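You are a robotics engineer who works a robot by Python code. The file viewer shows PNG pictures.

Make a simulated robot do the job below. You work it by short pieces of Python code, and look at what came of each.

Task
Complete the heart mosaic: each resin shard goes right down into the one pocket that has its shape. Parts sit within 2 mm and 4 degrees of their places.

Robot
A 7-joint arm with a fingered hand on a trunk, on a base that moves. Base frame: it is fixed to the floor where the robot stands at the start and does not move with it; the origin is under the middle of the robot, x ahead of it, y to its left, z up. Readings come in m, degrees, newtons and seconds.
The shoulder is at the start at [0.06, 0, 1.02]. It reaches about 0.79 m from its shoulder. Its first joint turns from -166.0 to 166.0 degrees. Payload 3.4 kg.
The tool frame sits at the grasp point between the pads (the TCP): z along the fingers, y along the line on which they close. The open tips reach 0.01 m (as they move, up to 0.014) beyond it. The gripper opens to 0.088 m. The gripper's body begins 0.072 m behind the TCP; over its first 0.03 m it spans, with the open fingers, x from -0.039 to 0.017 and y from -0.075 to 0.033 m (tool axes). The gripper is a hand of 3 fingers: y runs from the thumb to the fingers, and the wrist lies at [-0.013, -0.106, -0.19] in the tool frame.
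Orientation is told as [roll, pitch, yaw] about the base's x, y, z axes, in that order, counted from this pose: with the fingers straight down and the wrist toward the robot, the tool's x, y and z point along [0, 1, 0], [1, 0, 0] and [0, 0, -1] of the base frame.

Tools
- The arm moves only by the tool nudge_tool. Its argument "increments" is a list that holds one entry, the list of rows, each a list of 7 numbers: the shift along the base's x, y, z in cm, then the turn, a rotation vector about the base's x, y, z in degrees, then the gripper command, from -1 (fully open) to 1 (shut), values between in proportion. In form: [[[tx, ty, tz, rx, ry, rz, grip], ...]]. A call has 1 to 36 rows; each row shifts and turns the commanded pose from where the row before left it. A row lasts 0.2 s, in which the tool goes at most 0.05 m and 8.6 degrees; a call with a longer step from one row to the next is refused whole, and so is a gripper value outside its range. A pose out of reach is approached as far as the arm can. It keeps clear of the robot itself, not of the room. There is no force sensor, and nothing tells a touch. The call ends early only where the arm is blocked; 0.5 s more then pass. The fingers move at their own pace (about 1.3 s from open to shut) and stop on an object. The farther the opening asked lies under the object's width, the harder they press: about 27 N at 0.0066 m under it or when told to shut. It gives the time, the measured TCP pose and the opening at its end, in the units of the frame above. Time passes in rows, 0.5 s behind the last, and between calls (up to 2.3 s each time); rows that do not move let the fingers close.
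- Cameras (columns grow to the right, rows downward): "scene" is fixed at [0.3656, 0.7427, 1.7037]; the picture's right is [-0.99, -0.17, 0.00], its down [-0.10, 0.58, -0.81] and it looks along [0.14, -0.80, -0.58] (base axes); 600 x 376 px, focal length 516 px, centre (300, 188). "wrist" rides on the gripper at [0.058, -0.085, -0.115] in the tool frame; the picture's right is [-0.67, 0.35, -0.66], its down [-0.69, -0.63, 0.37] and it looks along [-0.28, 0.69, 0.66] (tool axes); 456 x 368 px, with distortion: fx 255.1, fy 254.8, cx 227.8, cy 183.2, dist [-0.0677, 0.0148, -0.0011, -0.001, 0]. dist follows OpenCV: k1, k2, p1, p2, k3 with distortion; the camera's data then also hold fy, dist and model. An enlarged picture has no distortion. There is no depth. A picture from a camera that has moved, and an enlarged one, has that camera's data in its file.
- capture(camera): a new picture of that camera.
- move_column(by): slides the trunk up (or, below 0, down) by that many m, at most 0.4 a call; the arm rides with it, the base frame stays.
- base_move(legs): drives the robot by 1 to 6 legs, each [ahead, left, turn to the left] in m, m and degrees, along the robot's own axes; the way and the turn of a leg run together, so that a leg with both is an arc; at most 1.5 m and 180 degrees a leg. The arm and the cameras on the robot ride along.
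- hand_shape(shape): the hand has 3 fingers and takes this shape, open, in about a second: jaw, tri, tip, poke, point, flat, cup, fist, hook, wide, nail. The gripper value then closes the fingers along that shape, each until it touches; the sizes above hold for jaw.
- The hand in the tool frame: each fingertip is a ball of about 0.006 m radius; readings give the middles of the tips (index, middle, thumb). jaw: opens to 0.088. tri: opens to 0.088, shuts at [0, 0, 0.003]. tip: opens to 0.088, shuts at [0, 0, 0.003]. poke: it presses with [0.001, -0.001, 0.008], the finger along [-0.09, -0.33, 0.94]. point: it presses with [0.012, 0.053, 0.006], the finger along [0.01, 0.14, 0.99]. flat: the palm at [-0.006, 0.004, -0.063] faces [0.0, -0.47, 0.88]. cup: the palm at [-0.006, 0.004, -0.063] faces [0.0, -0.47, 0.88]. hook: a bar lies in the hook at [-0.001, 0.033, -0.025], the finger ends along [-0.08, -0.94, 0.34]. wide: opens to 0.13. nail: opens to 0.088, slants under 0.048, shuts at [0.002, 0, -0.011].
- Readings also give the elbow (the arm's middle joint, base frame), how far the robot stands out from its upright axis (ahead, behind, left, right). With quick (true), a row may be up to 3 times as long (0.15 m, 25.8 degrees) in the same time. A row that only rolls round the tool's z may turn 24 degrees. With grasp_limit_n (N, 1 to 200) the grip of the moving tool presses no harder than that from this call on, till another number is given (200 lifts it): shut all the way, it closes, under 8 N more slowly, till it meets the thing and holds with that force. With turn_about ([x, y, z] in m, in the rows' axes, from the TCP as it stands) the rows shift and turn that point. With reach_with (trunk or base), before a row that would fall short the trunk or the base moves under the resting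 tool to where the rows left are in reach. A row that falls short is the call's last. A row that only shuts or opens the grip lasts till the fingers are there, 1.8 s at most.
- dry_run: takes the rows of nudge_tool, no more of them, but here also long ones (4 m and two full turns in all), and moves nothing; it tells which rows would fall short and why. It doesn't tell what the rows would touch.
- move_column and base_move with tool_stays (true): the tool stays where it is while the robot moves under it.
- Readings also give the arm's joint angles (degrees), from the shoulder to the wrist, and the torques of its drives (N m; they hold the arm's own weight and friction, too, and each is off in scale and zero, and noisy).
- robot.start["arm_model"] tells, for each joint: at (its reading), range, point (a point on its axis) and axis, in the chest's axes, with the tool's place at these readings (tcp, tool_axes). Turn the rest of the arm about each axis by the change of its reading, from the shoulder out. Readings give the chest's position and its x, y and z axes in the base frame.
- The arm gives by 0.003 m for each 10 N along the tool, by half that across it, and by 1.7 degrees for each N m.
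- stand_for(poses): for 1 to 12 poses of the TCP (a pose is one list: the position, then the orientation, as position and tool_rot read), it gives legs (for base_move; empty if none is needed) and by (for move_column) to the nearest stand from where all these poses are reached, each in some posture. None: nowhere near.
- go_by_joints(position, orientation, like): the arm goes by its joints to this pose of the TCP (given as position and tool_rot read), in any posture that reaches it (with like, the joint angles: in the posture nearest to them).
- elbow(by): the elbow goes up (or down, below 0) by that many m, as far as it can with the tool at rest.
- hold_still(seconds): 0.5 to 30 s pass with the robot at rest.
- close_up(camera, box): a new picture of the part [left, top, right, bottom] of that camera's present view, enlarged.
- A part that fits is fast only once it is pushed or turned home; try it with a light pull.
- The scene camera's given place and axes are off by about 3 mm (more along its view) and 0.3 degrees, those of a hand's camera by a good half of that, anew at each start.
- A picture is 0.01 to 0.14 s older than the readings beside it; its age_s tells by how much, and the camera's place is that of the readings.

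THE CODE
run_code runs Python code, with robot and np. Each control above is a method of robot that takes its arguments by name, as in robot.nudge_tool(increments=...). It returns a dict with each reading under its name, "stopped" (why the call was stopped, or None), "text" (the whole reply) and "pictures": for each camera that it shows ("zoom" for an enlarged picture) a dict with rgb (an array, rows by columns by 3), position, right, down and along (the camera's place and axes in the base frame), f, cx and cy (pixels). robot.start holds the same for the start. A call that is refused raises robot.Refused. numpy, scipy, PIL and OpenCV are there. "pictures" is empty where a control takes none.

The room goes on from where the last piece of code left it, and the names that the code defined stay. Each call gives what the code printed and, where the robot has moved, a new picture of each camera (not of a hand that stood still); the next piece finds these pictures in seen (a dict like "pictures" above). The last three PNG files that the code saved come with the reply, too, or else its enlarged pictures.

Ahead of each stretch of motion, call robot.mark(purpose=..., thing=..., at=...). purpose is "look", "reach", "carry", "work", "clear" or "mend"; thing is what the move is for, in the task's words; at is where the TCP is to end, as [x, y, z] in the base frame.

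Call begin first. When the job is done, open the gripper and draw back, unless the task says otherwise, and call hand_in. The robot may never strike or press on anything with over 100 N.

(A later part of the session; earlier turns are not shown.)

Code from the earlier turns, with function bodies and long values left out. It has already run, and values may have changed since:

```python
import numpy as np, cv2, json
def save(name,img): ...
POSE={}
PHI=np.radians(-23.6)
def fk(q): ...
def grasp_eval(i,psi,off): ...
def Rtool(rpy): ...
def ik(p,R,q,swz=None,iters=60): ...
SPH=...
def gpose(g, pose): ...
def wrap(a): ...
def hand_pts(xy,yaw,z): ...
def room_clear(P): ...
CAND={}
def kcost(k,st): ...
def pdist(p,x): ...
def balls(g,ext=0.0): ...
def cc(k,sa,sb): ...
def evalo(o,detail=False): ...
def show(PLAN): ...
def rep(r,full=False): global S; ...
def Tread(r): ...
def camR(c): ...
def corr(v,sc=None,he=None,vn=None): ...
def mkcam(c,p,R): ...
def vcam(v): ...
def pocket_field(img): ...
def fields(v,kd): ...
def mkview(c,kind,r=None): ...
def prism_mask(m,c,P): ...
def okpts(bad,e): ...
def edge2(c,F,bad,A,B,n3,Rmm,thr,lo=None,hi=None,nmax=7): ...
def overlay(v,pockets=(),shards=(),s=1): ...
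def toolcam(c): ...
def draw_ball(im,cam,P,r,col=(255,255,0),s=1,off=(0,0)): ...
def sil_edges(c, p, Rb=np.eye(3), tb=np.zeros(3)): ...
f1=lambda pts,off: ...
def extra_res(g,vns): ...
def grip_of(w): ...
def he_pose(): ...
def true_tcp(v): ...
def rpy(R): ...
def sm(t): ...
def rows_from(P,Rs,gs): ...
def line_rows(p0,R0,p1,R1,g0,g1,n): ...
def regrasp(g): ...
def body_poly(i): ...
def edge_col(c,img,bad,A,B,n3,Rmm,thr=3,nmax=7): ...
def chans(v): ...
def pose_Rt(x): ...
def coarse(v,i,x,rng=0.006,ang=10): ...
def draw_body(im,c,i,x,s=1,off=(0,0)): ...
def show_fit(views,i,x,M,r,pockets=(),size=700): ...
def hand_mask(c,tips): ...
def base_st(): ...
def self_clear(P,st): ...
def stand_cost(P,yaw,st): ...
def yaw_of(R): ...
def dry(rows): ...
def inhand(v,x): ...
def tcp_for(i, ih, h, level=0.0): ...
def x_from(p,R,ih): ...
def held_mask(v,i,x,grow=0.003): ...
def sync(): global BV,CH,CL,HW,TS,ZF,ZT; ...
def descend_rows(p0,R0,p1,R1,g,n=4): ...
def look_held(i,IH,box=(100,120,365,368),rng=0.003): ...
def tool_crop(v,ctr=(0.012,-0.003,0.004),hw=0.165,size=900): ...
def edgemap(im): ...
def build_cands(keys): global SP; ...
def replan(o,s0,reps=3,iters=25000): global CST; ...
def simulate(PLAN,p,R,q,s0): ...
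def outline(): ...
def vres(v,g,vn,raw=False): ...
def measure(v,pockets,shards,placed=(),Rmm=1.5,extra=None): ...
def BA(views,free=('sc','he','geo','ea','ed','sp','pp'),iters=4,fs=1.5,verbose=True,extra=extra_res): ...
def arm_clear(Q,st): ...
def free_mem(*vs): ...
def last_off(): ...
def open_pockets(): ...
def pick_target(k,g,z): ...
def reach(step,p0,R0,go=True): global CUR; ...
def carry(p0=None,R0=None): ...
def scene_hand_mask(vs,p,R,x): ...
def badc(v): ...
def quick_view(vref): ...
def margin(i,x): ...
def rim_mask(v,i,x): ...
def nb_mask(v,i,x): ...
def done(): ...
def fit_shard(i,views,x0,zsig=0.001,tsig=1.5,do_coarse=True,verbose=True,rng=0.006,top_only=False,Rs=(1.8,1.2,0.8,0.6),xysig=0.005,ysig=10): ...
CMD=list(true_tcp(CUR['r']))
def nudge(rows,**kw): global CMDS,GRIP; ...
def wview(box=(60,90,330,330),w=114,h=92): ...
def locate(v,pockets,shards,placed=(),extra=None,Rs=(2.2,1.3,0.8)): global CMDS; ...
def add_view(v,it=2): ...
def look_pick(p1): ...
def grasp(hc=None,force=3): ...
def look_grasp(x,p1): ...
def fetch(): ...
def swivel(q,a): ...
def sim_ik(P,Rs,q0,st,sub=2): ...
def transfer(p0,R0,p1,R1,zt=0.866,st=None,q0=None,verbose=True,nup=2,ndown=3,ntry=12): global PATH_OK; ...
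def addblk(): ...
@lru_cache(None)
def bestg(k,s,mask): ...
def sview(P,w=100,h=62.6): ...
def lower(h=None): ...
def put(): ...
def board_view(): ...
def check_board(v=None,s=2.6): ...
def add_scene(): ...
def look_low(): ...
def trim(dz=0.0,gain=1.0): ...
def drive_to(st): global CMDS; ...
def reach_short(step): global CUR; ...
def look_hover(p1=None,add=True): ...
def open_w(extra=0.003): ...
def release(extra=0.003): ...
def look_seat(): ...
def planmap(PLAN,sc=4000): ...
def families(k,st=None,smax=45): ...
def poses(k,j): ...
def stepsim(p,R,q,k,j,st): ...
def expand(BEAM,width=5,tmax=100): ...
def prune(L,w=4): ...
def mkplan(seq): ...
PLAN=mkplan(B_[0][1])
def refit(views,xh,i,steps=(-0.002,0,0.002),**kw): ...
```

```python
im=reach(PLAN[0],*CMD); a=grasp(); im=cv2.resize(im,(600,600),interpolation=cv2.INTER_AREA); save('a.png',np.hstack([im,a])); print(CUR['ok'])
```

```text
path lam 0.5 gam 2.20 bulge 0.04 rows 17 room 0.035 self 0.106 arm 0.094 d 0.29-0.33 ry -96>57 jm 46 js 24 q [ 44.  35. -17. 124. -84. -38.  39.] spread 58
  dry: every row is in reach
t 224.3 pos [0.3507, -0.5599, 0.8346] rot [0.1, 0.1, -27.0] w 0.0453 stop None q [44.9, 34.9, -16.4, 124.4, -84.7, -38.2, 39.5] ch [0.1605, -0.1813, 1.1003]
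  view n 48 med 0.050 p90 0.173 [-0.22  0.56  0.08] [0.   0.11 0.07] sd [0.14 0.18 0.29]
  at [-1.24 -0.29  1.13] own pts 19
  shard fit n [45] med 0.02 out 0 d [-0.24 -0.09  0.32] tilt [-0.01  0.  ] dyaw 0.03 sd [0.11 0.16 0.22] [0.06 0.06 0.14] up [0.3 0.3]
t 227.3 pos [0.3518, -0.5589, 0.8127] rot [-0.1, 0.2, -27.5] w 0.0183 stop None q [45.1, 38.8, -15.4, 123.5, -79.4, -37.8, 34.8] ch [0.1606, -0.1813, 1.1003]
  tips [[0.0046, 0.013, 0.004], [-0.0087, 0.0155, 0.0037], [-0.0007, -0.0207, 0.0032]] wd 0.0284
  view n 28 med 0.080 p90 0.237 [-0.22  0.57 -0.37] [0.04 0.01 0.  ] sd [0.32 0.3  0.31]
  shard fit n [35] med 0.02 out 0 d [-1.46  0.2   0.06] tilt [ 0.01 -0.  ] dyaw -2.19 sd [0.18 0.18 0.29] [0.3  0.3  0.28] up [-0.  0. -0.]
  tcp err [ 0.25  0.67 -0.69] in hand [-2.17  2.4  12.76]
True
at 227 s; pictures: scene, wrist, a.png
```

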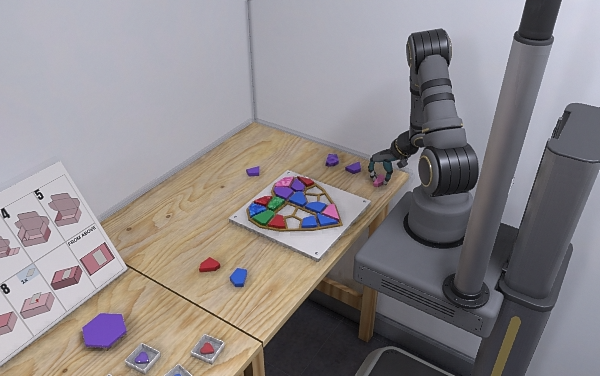

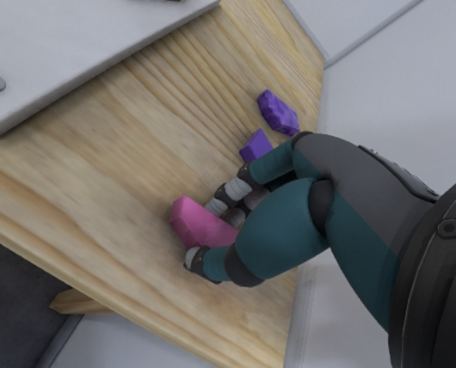

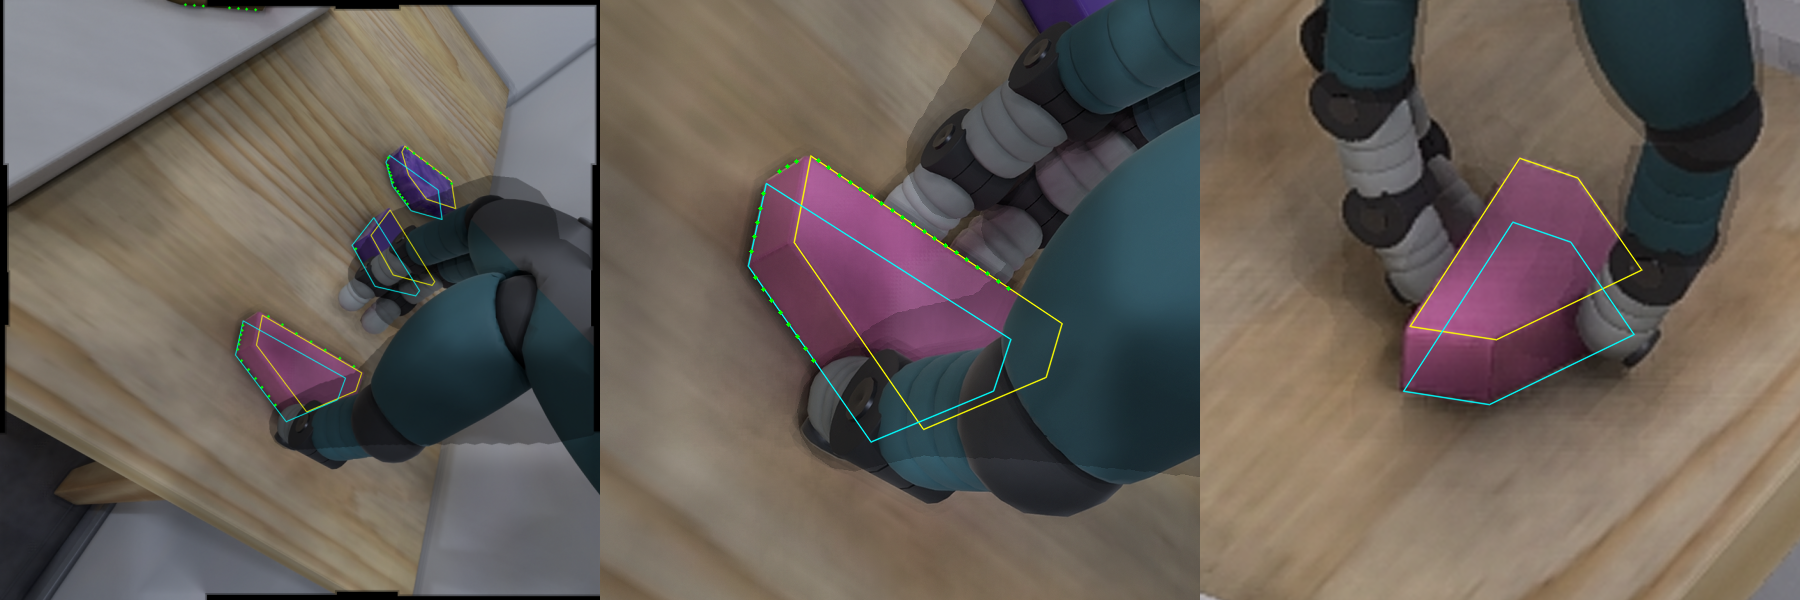

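```python
save('b.png',carry())
```

```text
path lam 1.0 gam 1.00 bulge 0.00 rows 22 room 0.036 self 0.103 arm 0.104 d 0.30-0.42 ry 56>-136 jm 45 js 18 q [-46.  69. -61. 100.  31.  67. 111.] spread 8
  dry: every row is in reach
t 232.1 pos [0.4993, -0.4255, 0.8396] rot [0.1, -0.2, -160.3] w 0.0185 stop None q [-44.7, 68.8, -60.3, 99.5, 30.2, 67.6, 112.3] ch [0.162, -0.1809, 1.1]
  view n 126 med 0.108 p90 0.507 [ 0.71 -0.05 -0.24] [ 0.06 -0.02 -0.  ] sd [0.12 0.12 0.12]
sc [-3.07 -1.04  4.41] [-0.1  -0.02  0.08] he [-1.79 -0.02 -1.32] [-0.01 -0.    0.2 ] geo 800.05 814.01 13.94 0.67 5.11 1.17 1.50 0.46 -0.38
  med 0.064 0.097 0.047 0.050 0.020 0.064 0.018 0.067 0.041 0.053 0.058 0.048 0.037 0.047 0.046 0.060 0.064 0.052 0.057 0.057 0.035 0.045 0.057 0.053 0.077 0.044 0.037 0.037 0.061 0.056
  shard fit n [35, 30] med 0.09 out 7 d [-0.56  0.25 -0.55] tilt [-1.84  0.83] dyaw -0.29 sd [0.13 0.15 0.13] [0.45 0.72 0.32] up [ 0.   0.1  0.1 -0.6 -0.5 -0.6  0.5  0.5]
  shard rel pocket [ 1.   -0.17 12.17] [-1.84  0.83 -0.43] in hand [-2.59  2.83 13.31] tips [[0.0053, 0.0118, 0.005], [-0.0091, 0.0144, 0.0028], [-0.0007, -0.0207, 0.0032]]
at 232 s; pictures: scene, wrist, b.png
```

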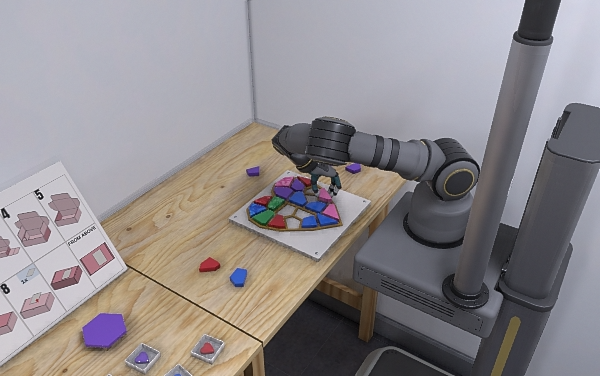

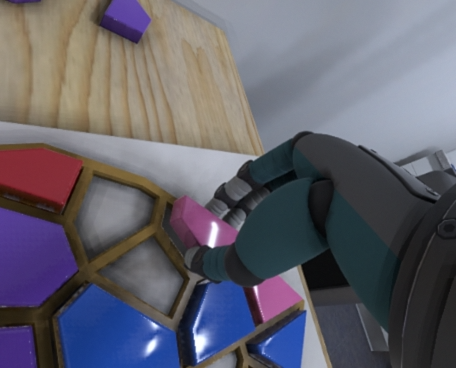

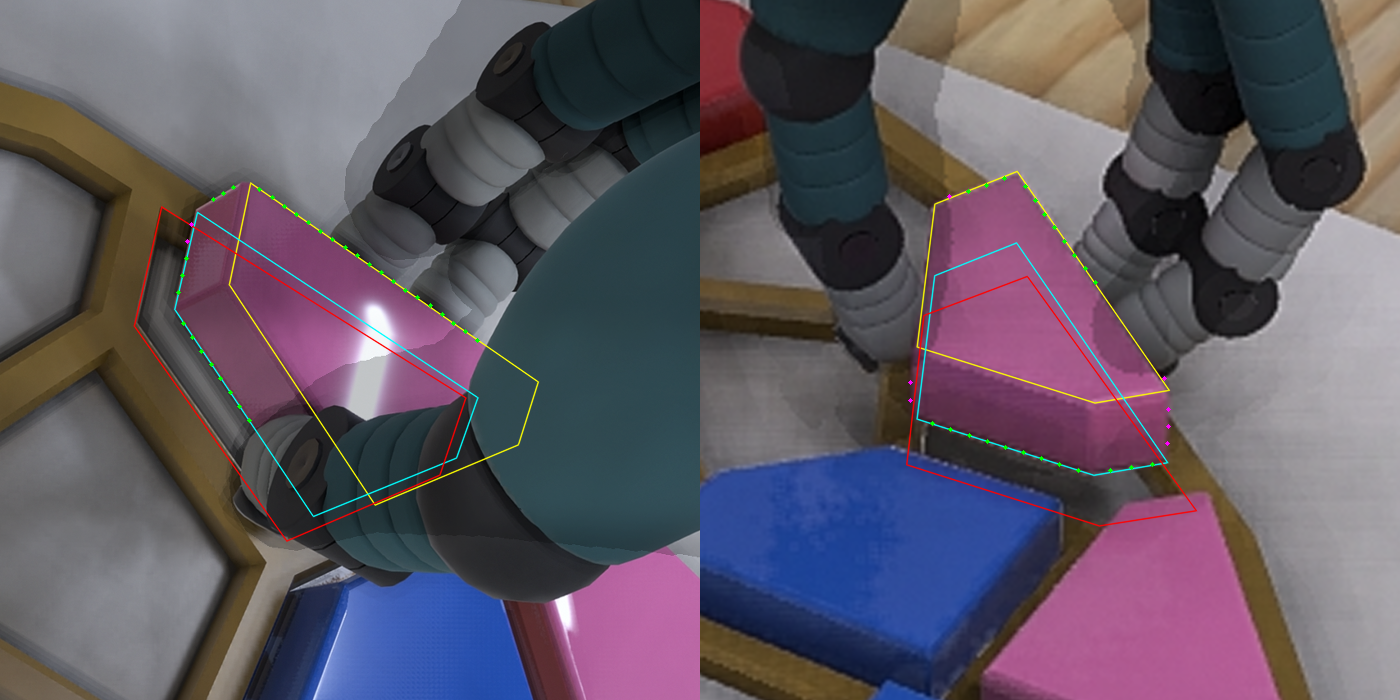

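```python
put()
```

```text
lower to 3.8
t 233.5 pos [0.499, -0.4255, 0.8306] rot [-0.9, 0.6, -159.6] w 0.0185 stop None q [-43.7, 69.0, -59.2, 99.5, 30.9, 66.4, 111.1] ch [0.162, -0.1809, 1.1]
  view n 116 med 0.059 p90 0.295 [ 0.12 -0.46 -0.29] [ 0.01 -0.04  0.04] sd [0.11 0.12 0.1 ]
  shard fit n [21, 16] med 0.06 out 7 d [ 0.24 -0.17  0.24] tilt [-0.66  0.41] dyaw -0.12 sd [0.16 0.32 0.27] [0.49 0.57 0.35] up [-0.1 -0.1 -0.3 -0.1  0.4]
  shard rel pocket [ 0.56 -0.64  3.63] [-0.66  0.41  0.06] margin -0.20 tips [[0.0053, 0.0118, 0.005], [-0.0091, 0.0144, 0.0028], [-0.0007, -0.0207, 0.0032]]
  open to 0.0350 (width 0.0284)
t 234.9 pos [0.4989, -0.4253, 0.8306] rot [-0.9, 0.6, -159.6] w 0.0336 stop None q [-43.7, 69.0, -59.1, 99.6, 30.9, 66.4, 111.1] ch [0.162, -0.1809, 1.1]
  tips [[0.0063, 0.0221, 0.0034], [-0.009, 0.0241, 0.0041], [0.0007, -0.0259, 0.0034]]
  view n 110 med 0.055 p90 0.306 [-0.39  0.39 -0.39] [ 0.04 -0.04  0.02] sd [0.12 0.12 0.1 ]
  shard fit n [21, 28] med 0.27 out 16 d [-0.13 -0.66 -0.11] tilt [-0.06 -0.06] dyaw 0.01 sd [0.14 0.35 0.22] [0.43 0.47 0.3 ] up [ 0.4 -0.2  0.1]
  seat [-0.13 -0.66  0.19] [-0.06 -0.06  0.01] margin 0.22 False
at 235 s; pictures: scene, wrist, c.png
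```

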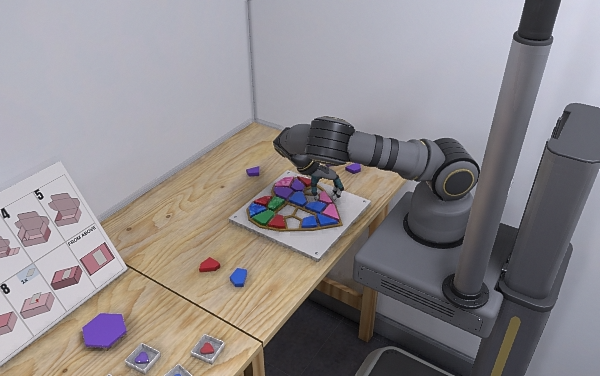

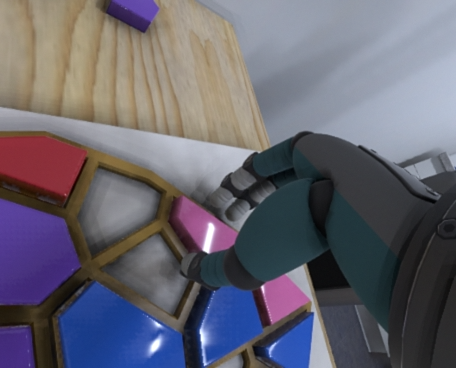

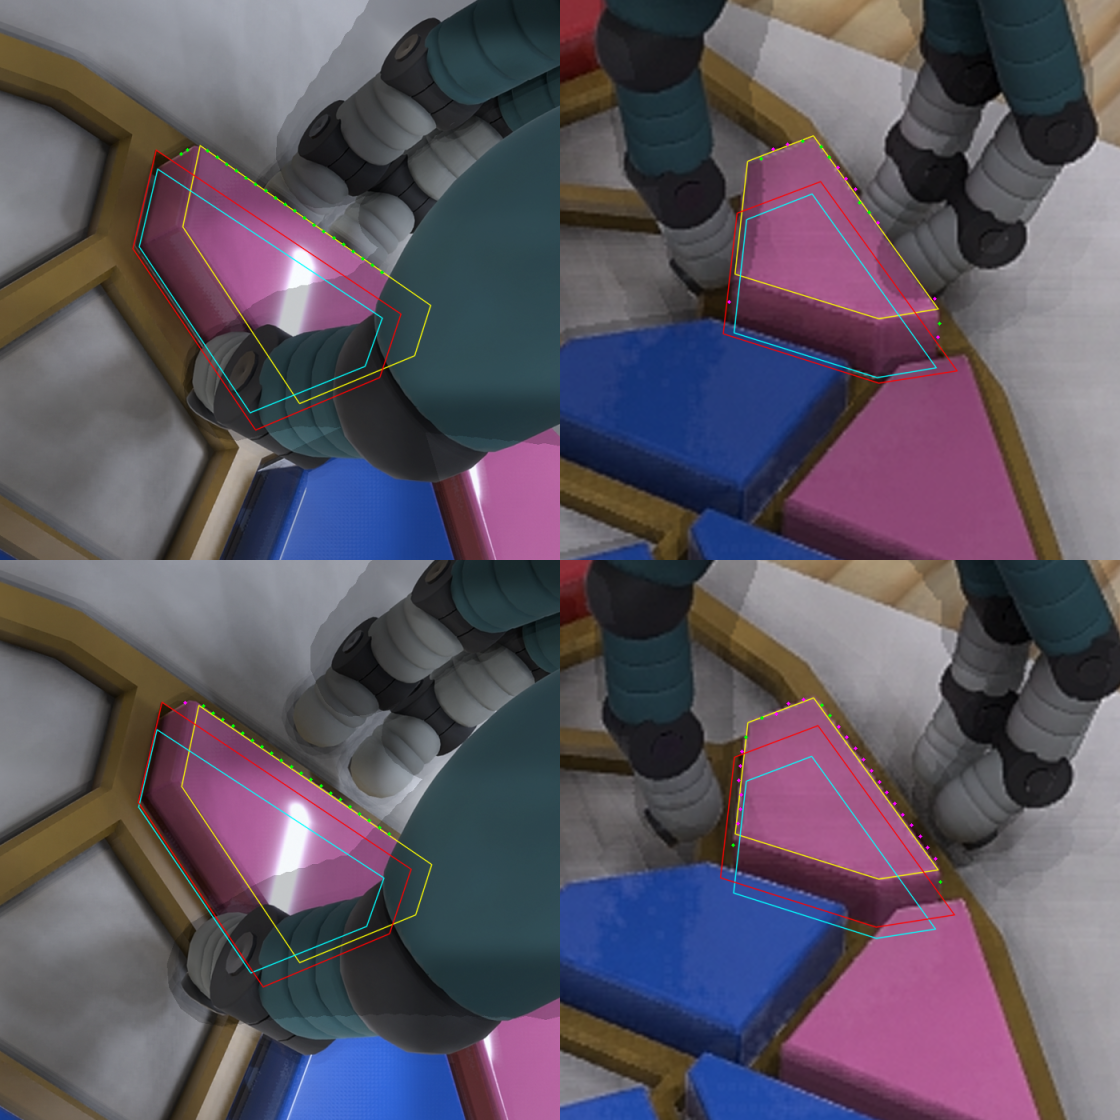

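```python
done(); reach(PLAN[0],*CMD,go=False)
k,s,j,c,b=PLAN[0]; g=CAND[k]['g'][j]; xy,yw=gpose(g,POSE[k]); P=hand_pts(xy,yw,0.815)
for p,sp in zip(P,SPH): print(sp,p.round(3),'wall %.3f'%(p[1]-sp[3]+0.473))
print(np.degrees(yw-PHI))
```

```text
path lam 0.0 gam 1.00 bulge 0.00 rows 16 room 0.022 self 0.187 arm 0.170 d 0.40-0.43 ry -135>-30 jm 42 js 11 q [  5.  53. -31.  95.  11.   7.  31.] spread 33
  dry: every row is in reach
[-0.013 -0.106 -0.19   0.06 ] [ 0.657 -0.311  1.005] wall 0.102
[-0.013 -0.06  -0.128  0.047] [ 0.68  -0.35   0.943] wall 0.076
[ 0.063 -0.097 -0.127  0.028] [ 0.727 -0.28   0.942] wall 0.165
[-0.01  -0.02  -0.085  0.035] [ 0.703 -0.383  0.9  ] wall 0.055
[ 0.     0.02  -0.07   0.028] [ 0.732 -0.412  0.885] wall 0.033
[ 0.     0.04  -0.035  0.02 ] [ 0.742 -0.43   0.85 ] wall 0.023
[ 0.   -0.04 -0.05  0.02] [ 0.702 -0.361  0.865] wall 0.092
[ 0.     0.035 -0.005  0.012] [ 0.74  -0.425  0.82 ] wall 0.036
[ 0.    -0.035 -0.005  0.012] [ 0.704 -0.365  0.82 ] wall 0.096
-59.39802254903405
at 235 s; pictures: scene, wrist
```

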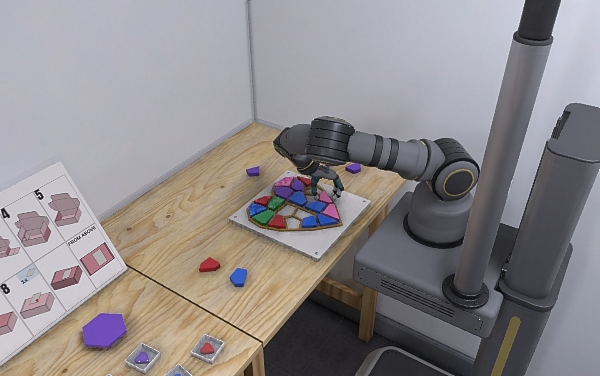

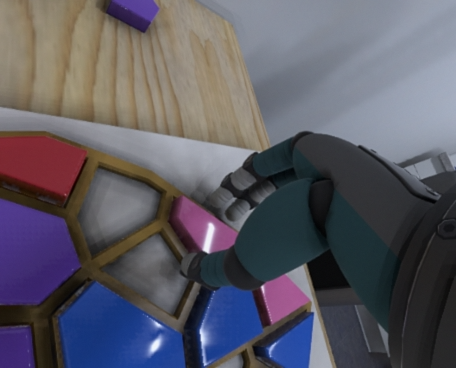

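```python
im=reach(PLAN[0],*CMD); a=grasp(hc=0.0116); im=cv2.resize(im,(600,600),interpolation=cv2.INTER_AREA); save('a.png',np.hstack([im,a])); print(CUR['ok'])
```

```text
path lam 0.0 gam 1.00 bulge 0.00 rows 16 room 0.022 self 0.187 arm 0.170 d 0.40-0.43 ry -135>-30 jm 42 js 11 q [  5.  53. -31.  95.  11.   7.  31.] spread 33
  dry: every row is in reach
t 238.6 pos [0.5036, -0.6542, 0.8319] rot [0.0, -0.1, -83.1] w 0.0736 stop None q [5.2, 53.8, -31.3, 93.9, 10.3, 7.3, 31.7] ch [0.1612, -0.1797, 1.1011]
  view n 36 med 0.054 p90 0.109 [-0.44 -0.52  0.28] [-0.01  0.09 -0.02] sd [0.22 0.19 0.23]
  at [-0.73 -1.92  0.31] own pts 24
  shard fit n [36] med 0.04 out 3 d [0.13 0.02 0.02] tilt [-0.  0.] dyaw -0.32 sd [0.1  0.14 0.18] [0.06 0.06 0.26] up [-0.5 -0.5]
t 241.7 pos [0.5045, -0.6526, 0.814] rot [0.0, 0.0, -83.2] w 0.0515 stop None q [5.3, 56.6, -30.8, 93.3, 11.0, 5.4, 32.5] ch [0.1612, -0.1797, 1.1011]
  tips [[0.0052, 0.03, 0.0041], [-0.0093, 0.029, 0.0026], [0.0005, -0.0344, 0.003]] wd 0.0540
  view: no landmarks
  shard fit n [25] med 0.07 out 0 d [-0.2   0.17  0.22] tilt [-0.16  0.07] dyaw -0.05 sd [0.19 0.25 0.28] [0.27 0.28 0.44] up [-0.3 -0.3 -0.3]
  tcp err [ 0.02  0.36 -0.07] in hand [-2.23 -0.55 14.33]
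True
at 242 s; pictures: scene, wrist, a.png
```

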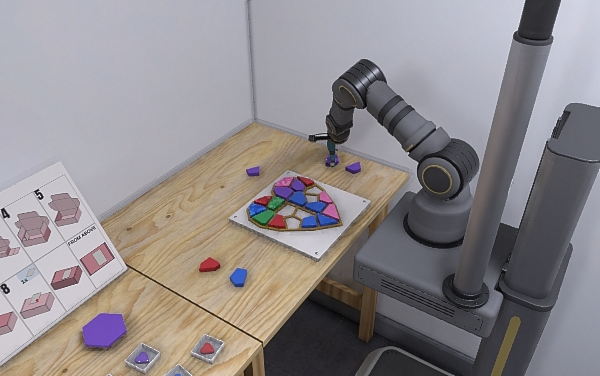

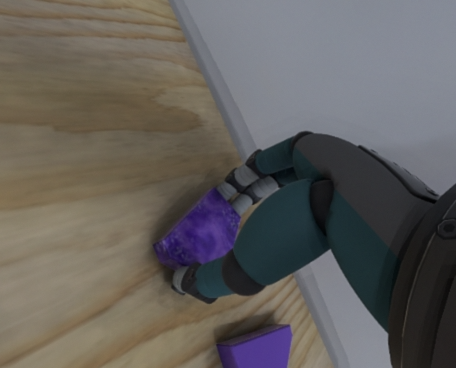

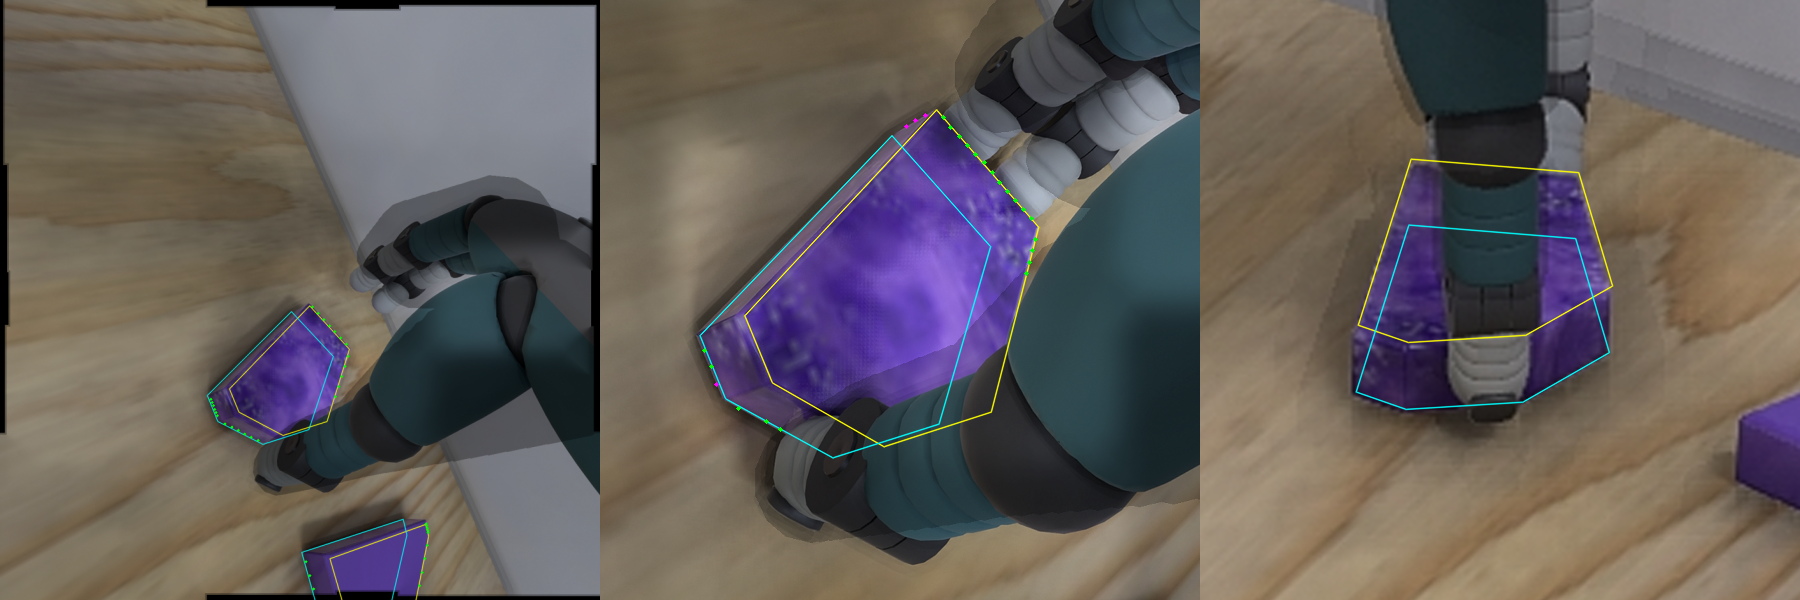

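```python
save('b.png',carry())
```

```text
path lam 1.0 gam 1.00 bulge 0.00 rows 14 room 0.022 self 0.231 arm 0.152 d 0.38-0.43 ry -30>-100 jm 39 js 11 q [-63.  65. -59. 104.  23.  44.  88.] spread 66
  dry: every row is in reach
t 245.2 pos [0.5965, -0.3575, 0.843] rot [0.2, 0.3, -107.9] w 0.0509 stop None q [-62.9, 64.6, -58.6, 103.9, 22.4, 44.4, 88.3] ch [0.1617, -0.1795, 1.1015]
  view n 250 med 0.112 p90 0.479 [ 0.22  0.4  -1.51] [ 0.07 -0.13 -0.02] sd [0.07 0.06 0.07]
sc [-3.15 -1.13  4.27] [-0.11 -0.02  0.09] he [-1.8   0.   -1.31] [-0.01 -0.    0.2 ] geo 800.10 814.07 13.95 0.67 5.11 1.16 1.51 0.47 -0.37
  med 0.065 0.098 0.047 0.050 0.016 0.064 0.018 0.068 0.035 0.055 0.058 0.054 0.031 0.048 0.053 0.059 0.061 0.051 0.058 0.056 0.041 0.051 0.051 0.059 0.077 0.044 0.039 0.036 0.064 0.053 0.046
  shard fit n [27, 40] med 0.13 out 11 d [ 0.8  -0.05 -0.17] tilt [0.78 0.58] dyaw -0.54 sd [0.1  0.14 0.14] [0.23 0.47 0.38] up [-0.5 -0.4 -0.4 -0.   0.4 -0.  -0.3 -0.2 -0.1]
  shard rel pocket [ 1.5   2.13 13.28] [ 0.78  0.58 -0.69] in hand [-1.45 -0.75 14.5 ] tips [[0.0052, 0.03, 0.0041], [-0.0093, 0.0283, 0.0039], [0.0005, -0.0344, 0.003]]
at 245 s; pictures: scene, wrist, b.png
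```

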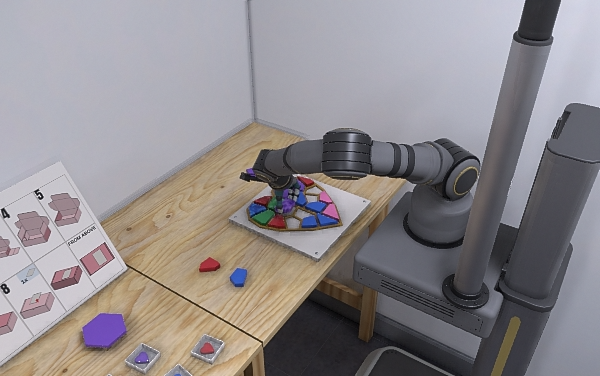

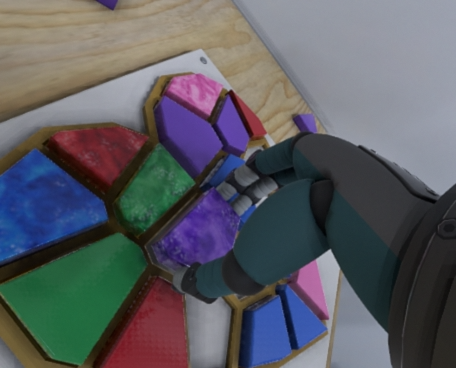

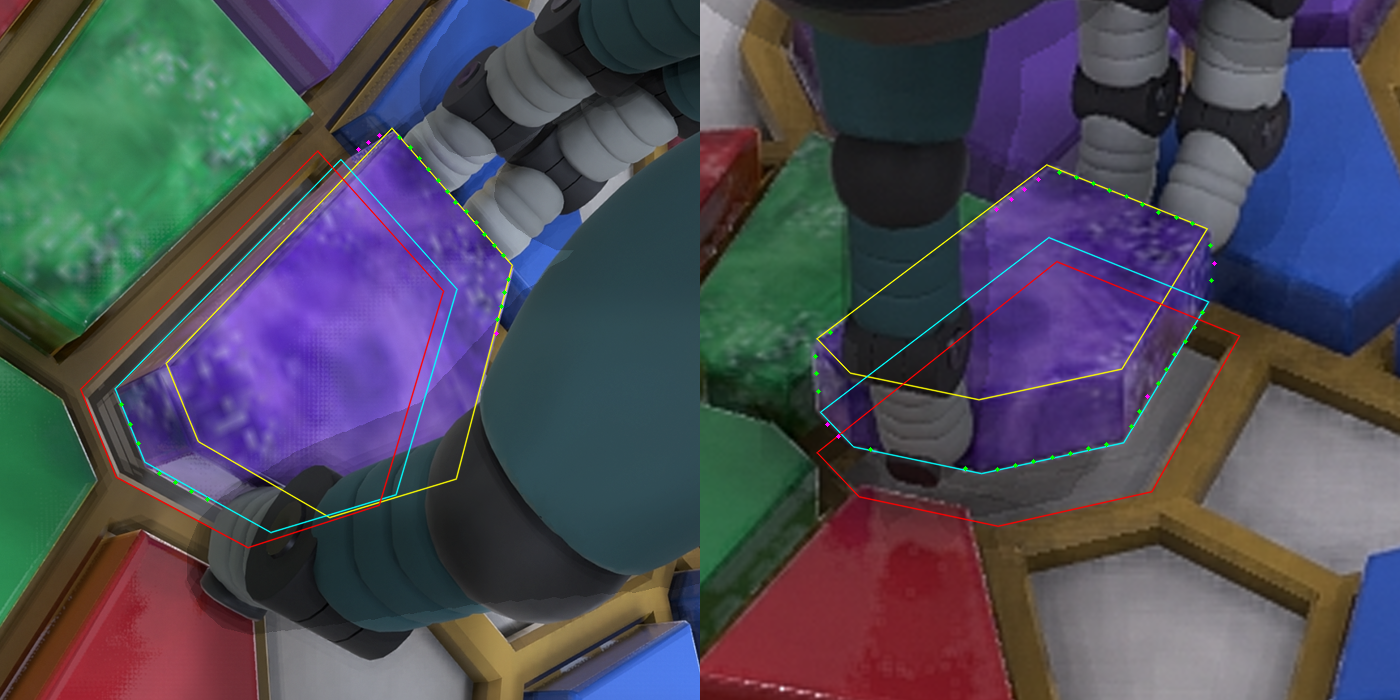

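```python
a=lower(0.0100); save('c.png',a); print(CUR['ok'],CUR['mg'],CUR['ih'][0])
```

```text
lower to 10.0
t 246.1 pos [0.5955, -0.3604, 0.839] rot [0.5, -0.2, -107.4] w 0.0509 stop None q [-63.0, 65.0, -58.5, 104.4, 22.4, 43.2, 88.3] ch [0.1617, -0.1795, 1.1015]
  view n 219 med 0.048 p90 0.344 [-0.14 -0.68  0.78] [-0.   -0.    0.01] sd [0.06 0.05 0.07]
  shard fit n [27, 37] med 0.11 out 8 d [0.08 0.02 0.02] tilt [0.31 0.54] dyaw -0.10 sd [0.1  0.12 0.13] [0.23 0.47 0.36] up [-0.1 -0.5 -0.5 -0.2  0.6 -0.1 -0.3 -0.3 -0.2]
  shard rel pocket [-0.04 -0.85 11.13] [ 0.31  0.54 -0.25] margin -0.21 tips [[0.0052, 0.03, 0.0041], [-0.0093, 0.0283, 0.0039], [0.0005, -0.0344, 0.003]]
True -0.0002051740100237759 [-0.0013784  -0.00079059  0.01448555]
at 246 s; pictures: scene, wrist, c.png
```

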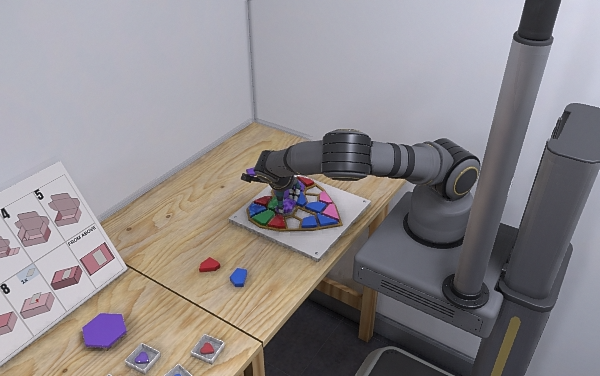

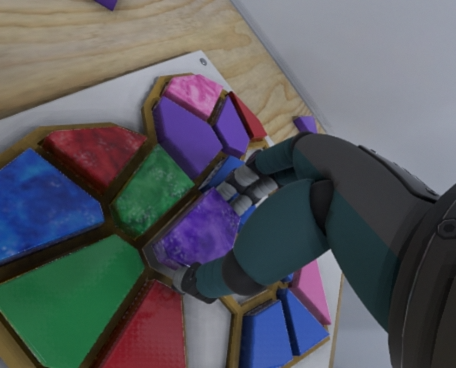

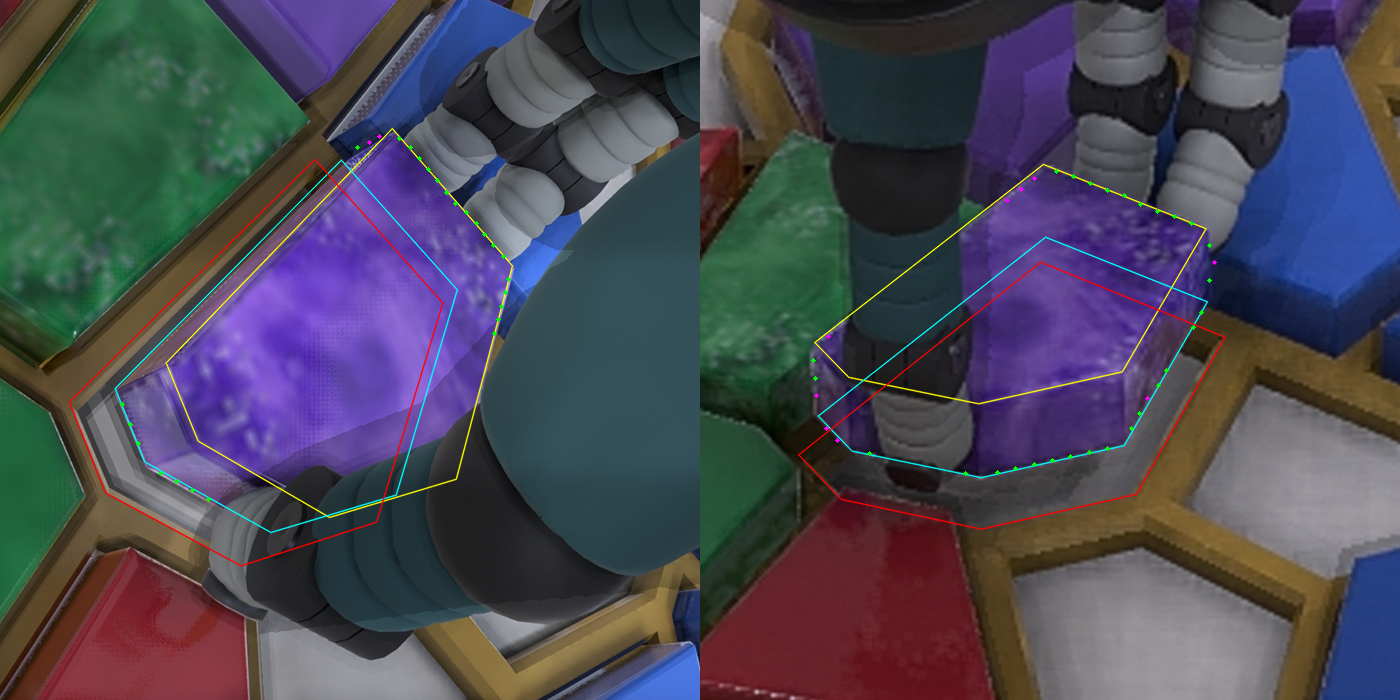

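```python
a=trim(-0.0011,0.9)
if CUR['ok'] and CUR['mg']>-0.00005:
    b=release(0.0025); a=np.vstack([a,b])
save('c.png',cv2.resize(a,None,fx=0.8,fy=0.8,interpolation=cv2.INTER_AREA))
```

```text
t 247.0 pos [0.5946, -0.3593, 0.8393] rot [0.4, -0.3, -106.8] w 0.0509 stop None q [-63.3, 65.0, -58.4, 104.7, 22.3, 42.8, 88.1] ch [0.1617, -0.1795, 1.1015]
  view n 227 med 0.051 p90 0.336 [ 0.29 -0.14  0.08] [ 0.01 -0.03  0.  ] sd [0.06 0.05 0.07]
  shard fit n [27, 38] med 0.10 out 9 d [-0.09  0.02 -0.06] tilt [0.2  0.51] dyaw 0.20 sd [0.1  0.12 0.13] [0.23 0.46 0.36] up [-0.5 -0.4 -0.5 -0.3 -0.3 -0.2 -0.3 -0.1 -0.2]
  shard rel pocket [ 0.11 -0.02 10.13] [0.2  0.51 0.43] margin 0.38 tips [[0.0052, 0.03, 0.0041], [-0.0093, 0.0283, 0.0039], [0.0005, -0.0344, 0.003]]
  open to 0.0614 (width 0.0540)
t 248.1 pos [0.5948, -0.3594, 0.839] rot [0.4, -0.3, -106.8] w 0.0628 stop None q [-63.2, 65.0, -58.4, 104.6, 22.3, 42.8, 88.1] ch [0.1617, -0.1795, 1.1015]
  tips [[0.0052, 0.0366, 0.0044], [-0.0104, 0.0365, 0.0042], [0.0005, -0.0363, 0.0034]]
  view n 214 med 0.053 p90 0.325 [-0.11  0.07 -0.34] [ 0.02 -0.02  0.03] sd [0.06 0.05 0.07]
  shard fit n [25, 16] med 0.03 out 3 d [ 0.39  0.05 -0.17] tilt [-0.13  0.13] dyaw 0.24 sd [0.11 0.12 0.14] [0.37 0.38 0.31] up [-0.5 -0.   0. ]
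  seat [0.39 0.05 0.13] [-0.13  0.13  0.24] margin 0.24 True
at 248 s; pictures: scene, wrist, c.png
```

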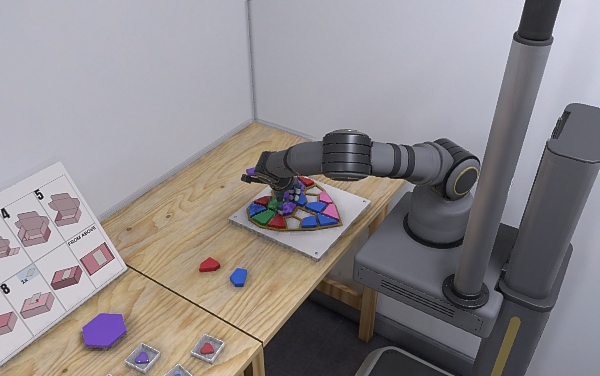

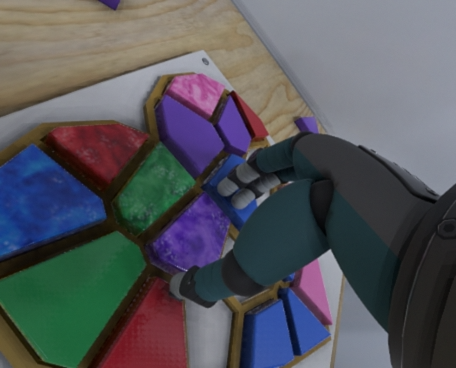

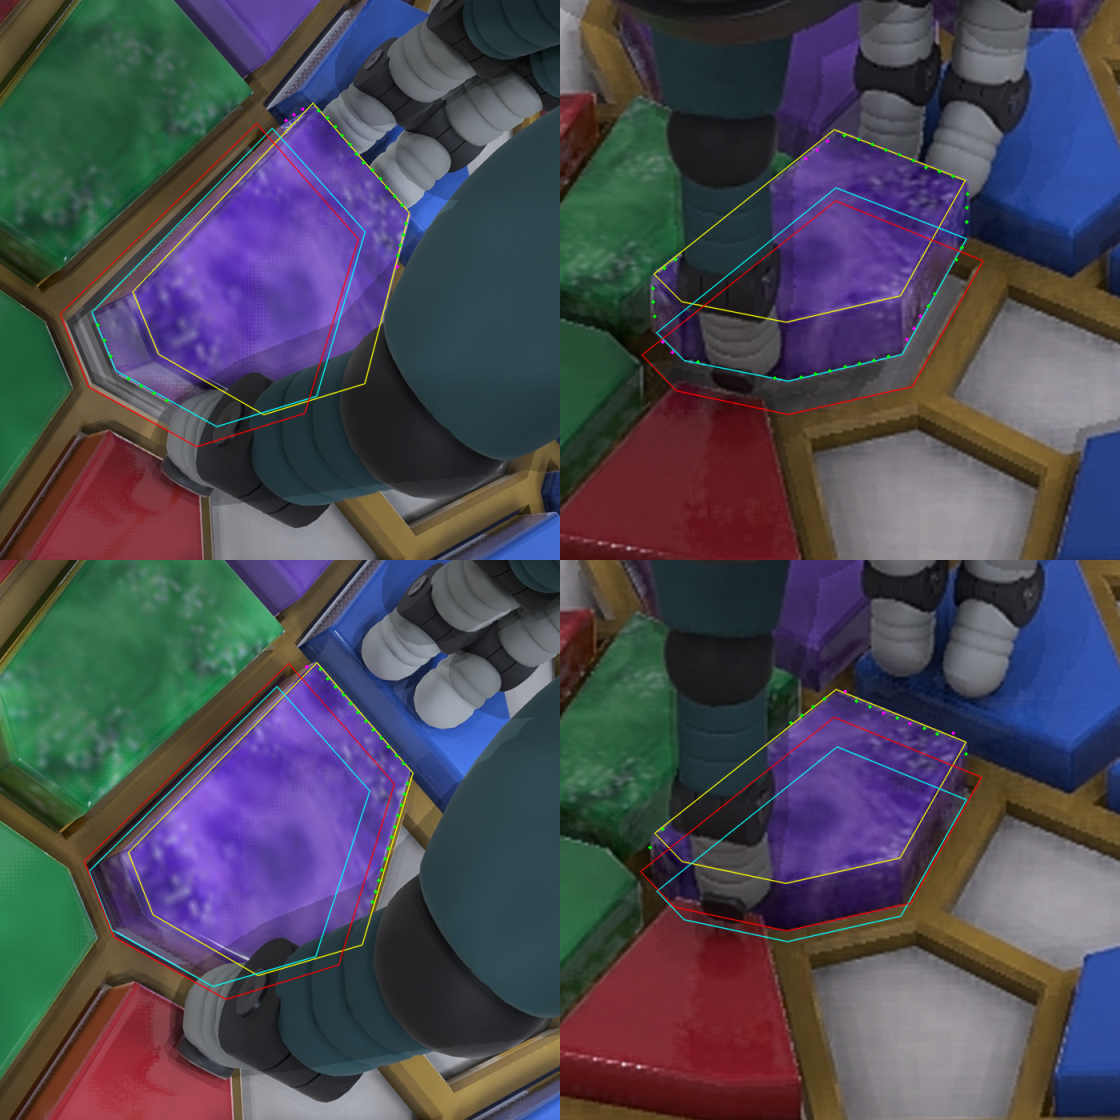

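```python
done(); im=reach(PLAN[0],*CMD); a=grasp(hc=0.0115); im=cv2.resize(im,(600,600),interpolation=cv2.INTER_AREA); save('a.png',np.hstack([im,a])); print(CUR['ok'])
```

```text
path lam 0.0 gam 1.00 bulge 0.00 rows 12 room 0.150 self 0.233 arm 0.154 d 0.40-0.53 ry -100>-34 jm 43 js 10 q [-13.  71. -35.  60.  16.  26.  35.] spread 31
  dry: every row is in reach
t 251.2 pos [0.7375, -0.5464, 0.8325] rot [0.0, 0.3, -62.7] w 0.0478 stop None q [-12.0, 71.9, -34.8, 58.2, 14.9, 26.5, 35.8] ch [0.1603, -0.1791, 1.0998]
  view n 19 med 0.039 p90 0.092 [-0.14 -0.54 -0.08] [ 0.1   0.01 -0.02] sd [0.22 0.32 0.43]
  at [ 0.69 -1.32 -0.68] own pts 19
  shard fit n [44] med 0.03 out 0 d [-0.04  0.17  0.29] tilt [-0.01  0.  ] dyaw 0.01 sd [0.06 0.18 0.23] [0.06 0.06 0.18] up [-0. -0.]
t 253.9 pos [0.7362, -0.5437, 0.8147] rot [0.4, 0.0, -62.8] w 0.0224 stop None q [-12.2, 73.6, -34.5, 58.6, 15.2, 24.2, 36.6] ch [0.1603, -0.1791, 1.0998]
  tips [[0.0056, 0.0148, 0.0039], [-0.0102, 0.0156, 0.0033], [0.0001, -0.0221, 0.0031]] wd 0.0301
  view: no landmarks
  shard fit n [34] med 0.04 out 0 d [-0.97  1.84  0.22] tilt [-0.04 -0.02] dyaw -3.13 sd [0.1  0.3  0.37] [0.29 0.3  0.34] up [0. 0. 0.]
  tcp err [-0.3   0.31 -0.13] in hand [-0.99 -6.69 14.43]
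True
at 254 s; pictures: scene, wrist, a.png
```

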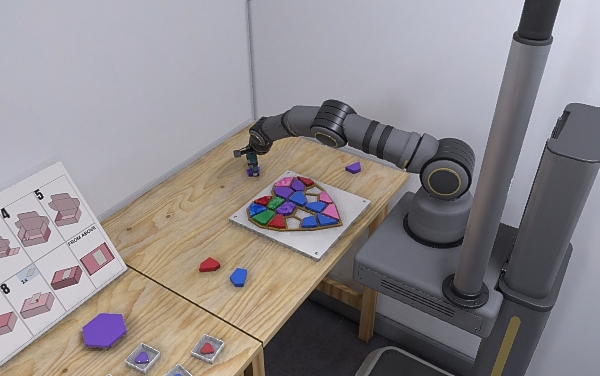

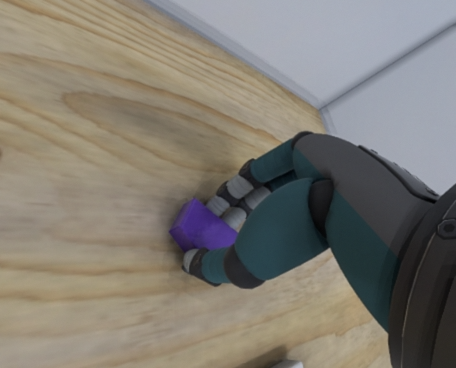

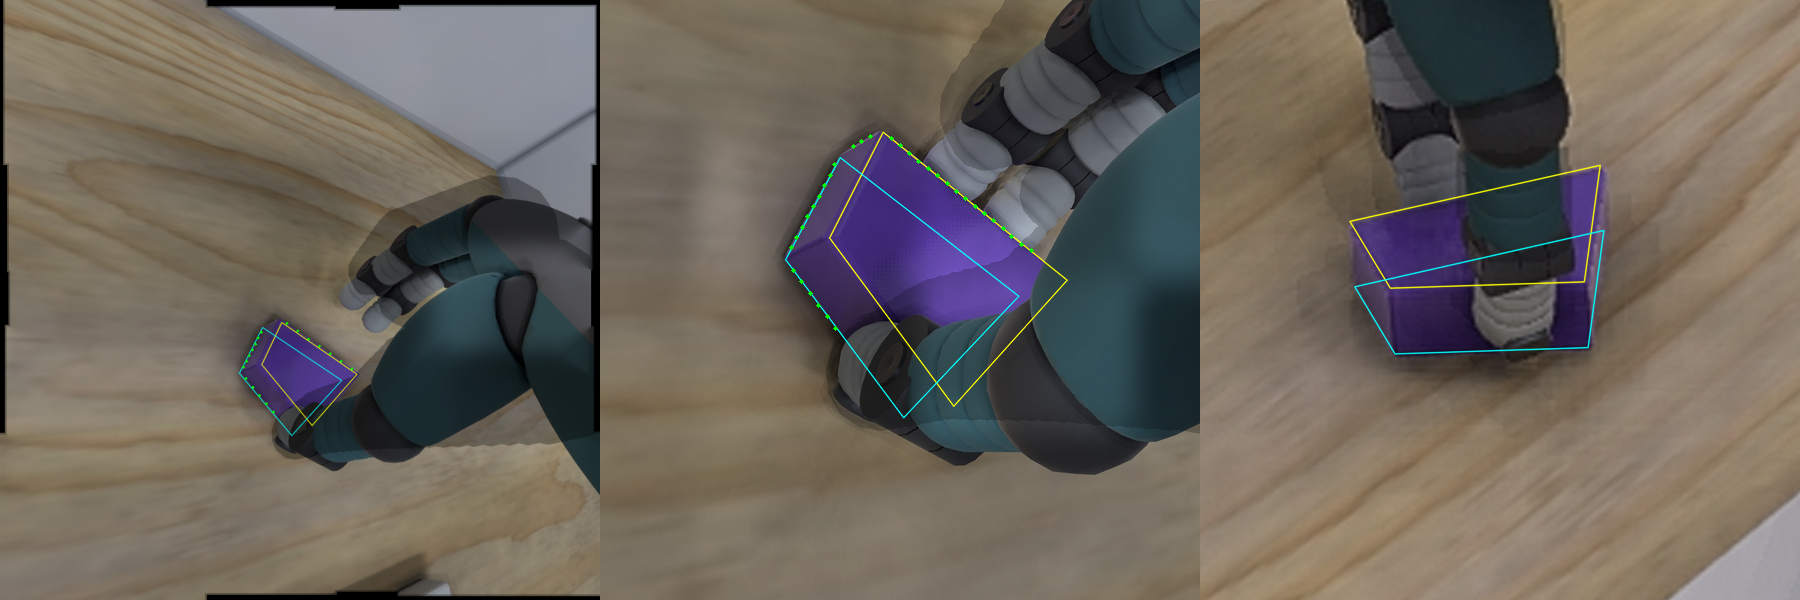

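```python
save('b.png',carry())
```

```text
path lam 1.0 gam 1.00 bulge 0.00 rows 16 room 0.151 self 0.137 arm 0.084 d 0.35-0.53 ry -34>68 jm 42 js 14 q [ 76.  54.  55. 119. -19.  16. -62.] spread 29
  dry: every row is in reach
t 257.6 pos [0.5385, -0.4213, 0.8428] rot [0.0, 0.0, 17.6] w 0.0224 stop None q [76.4, 54.2, 55.3, 119.0, -20.3, 15.9, -60.9] ch [0.1612, -0.1806, 1.1001]
  view n 297 med 0.116 p90 0.436 [-0.76  0.84  0.33] [-0.03  0.03 -0.04] sd [0.06 0.09 0.07]
sc [-3.04 -1.08  4.45] [-0.1  -0.02  0.08] he [-1.79 -0.01 -1.32] [-0.01 -0.    0.2 ] geo 800.09 814.07 13.99 0.65 5.10 1.17 1.56 0.47 -0.38
  med 0.063 0.100 0.045 0.052 0.019 0.063 0.025 0.072 0.037 0.054 0.060 0.055 0.033 0.051 0.056 0.058 0.061 0.051 0.061 0.054 0.044 0.053 0.053 0.062 0.074 0.043 0.045 0.036 0.064 0.059 0.040 0.069
  shard fit n [34, 19] med 0.05 out 0 d [-0.03  0.02 -0.4 ] tilt [0.22 0.59] dyaw -0.93 sd [0.14 0.1  0.14] [0.46 0.65 0.31] up [ 0.  0. -0.]
  shard rel pocket [-0.8   0.49 14.52] [ 0.22  0.59 -1.28] in hand [-0.97 -6.71 14.83] tips [[0.0056, 0.0148, 0.0039], [-0.0102, 0.0156, 0.0033], [0.0001, -0.0221, 0.0031]]
at 258 s; pictures: scene, wrist, b.png
```

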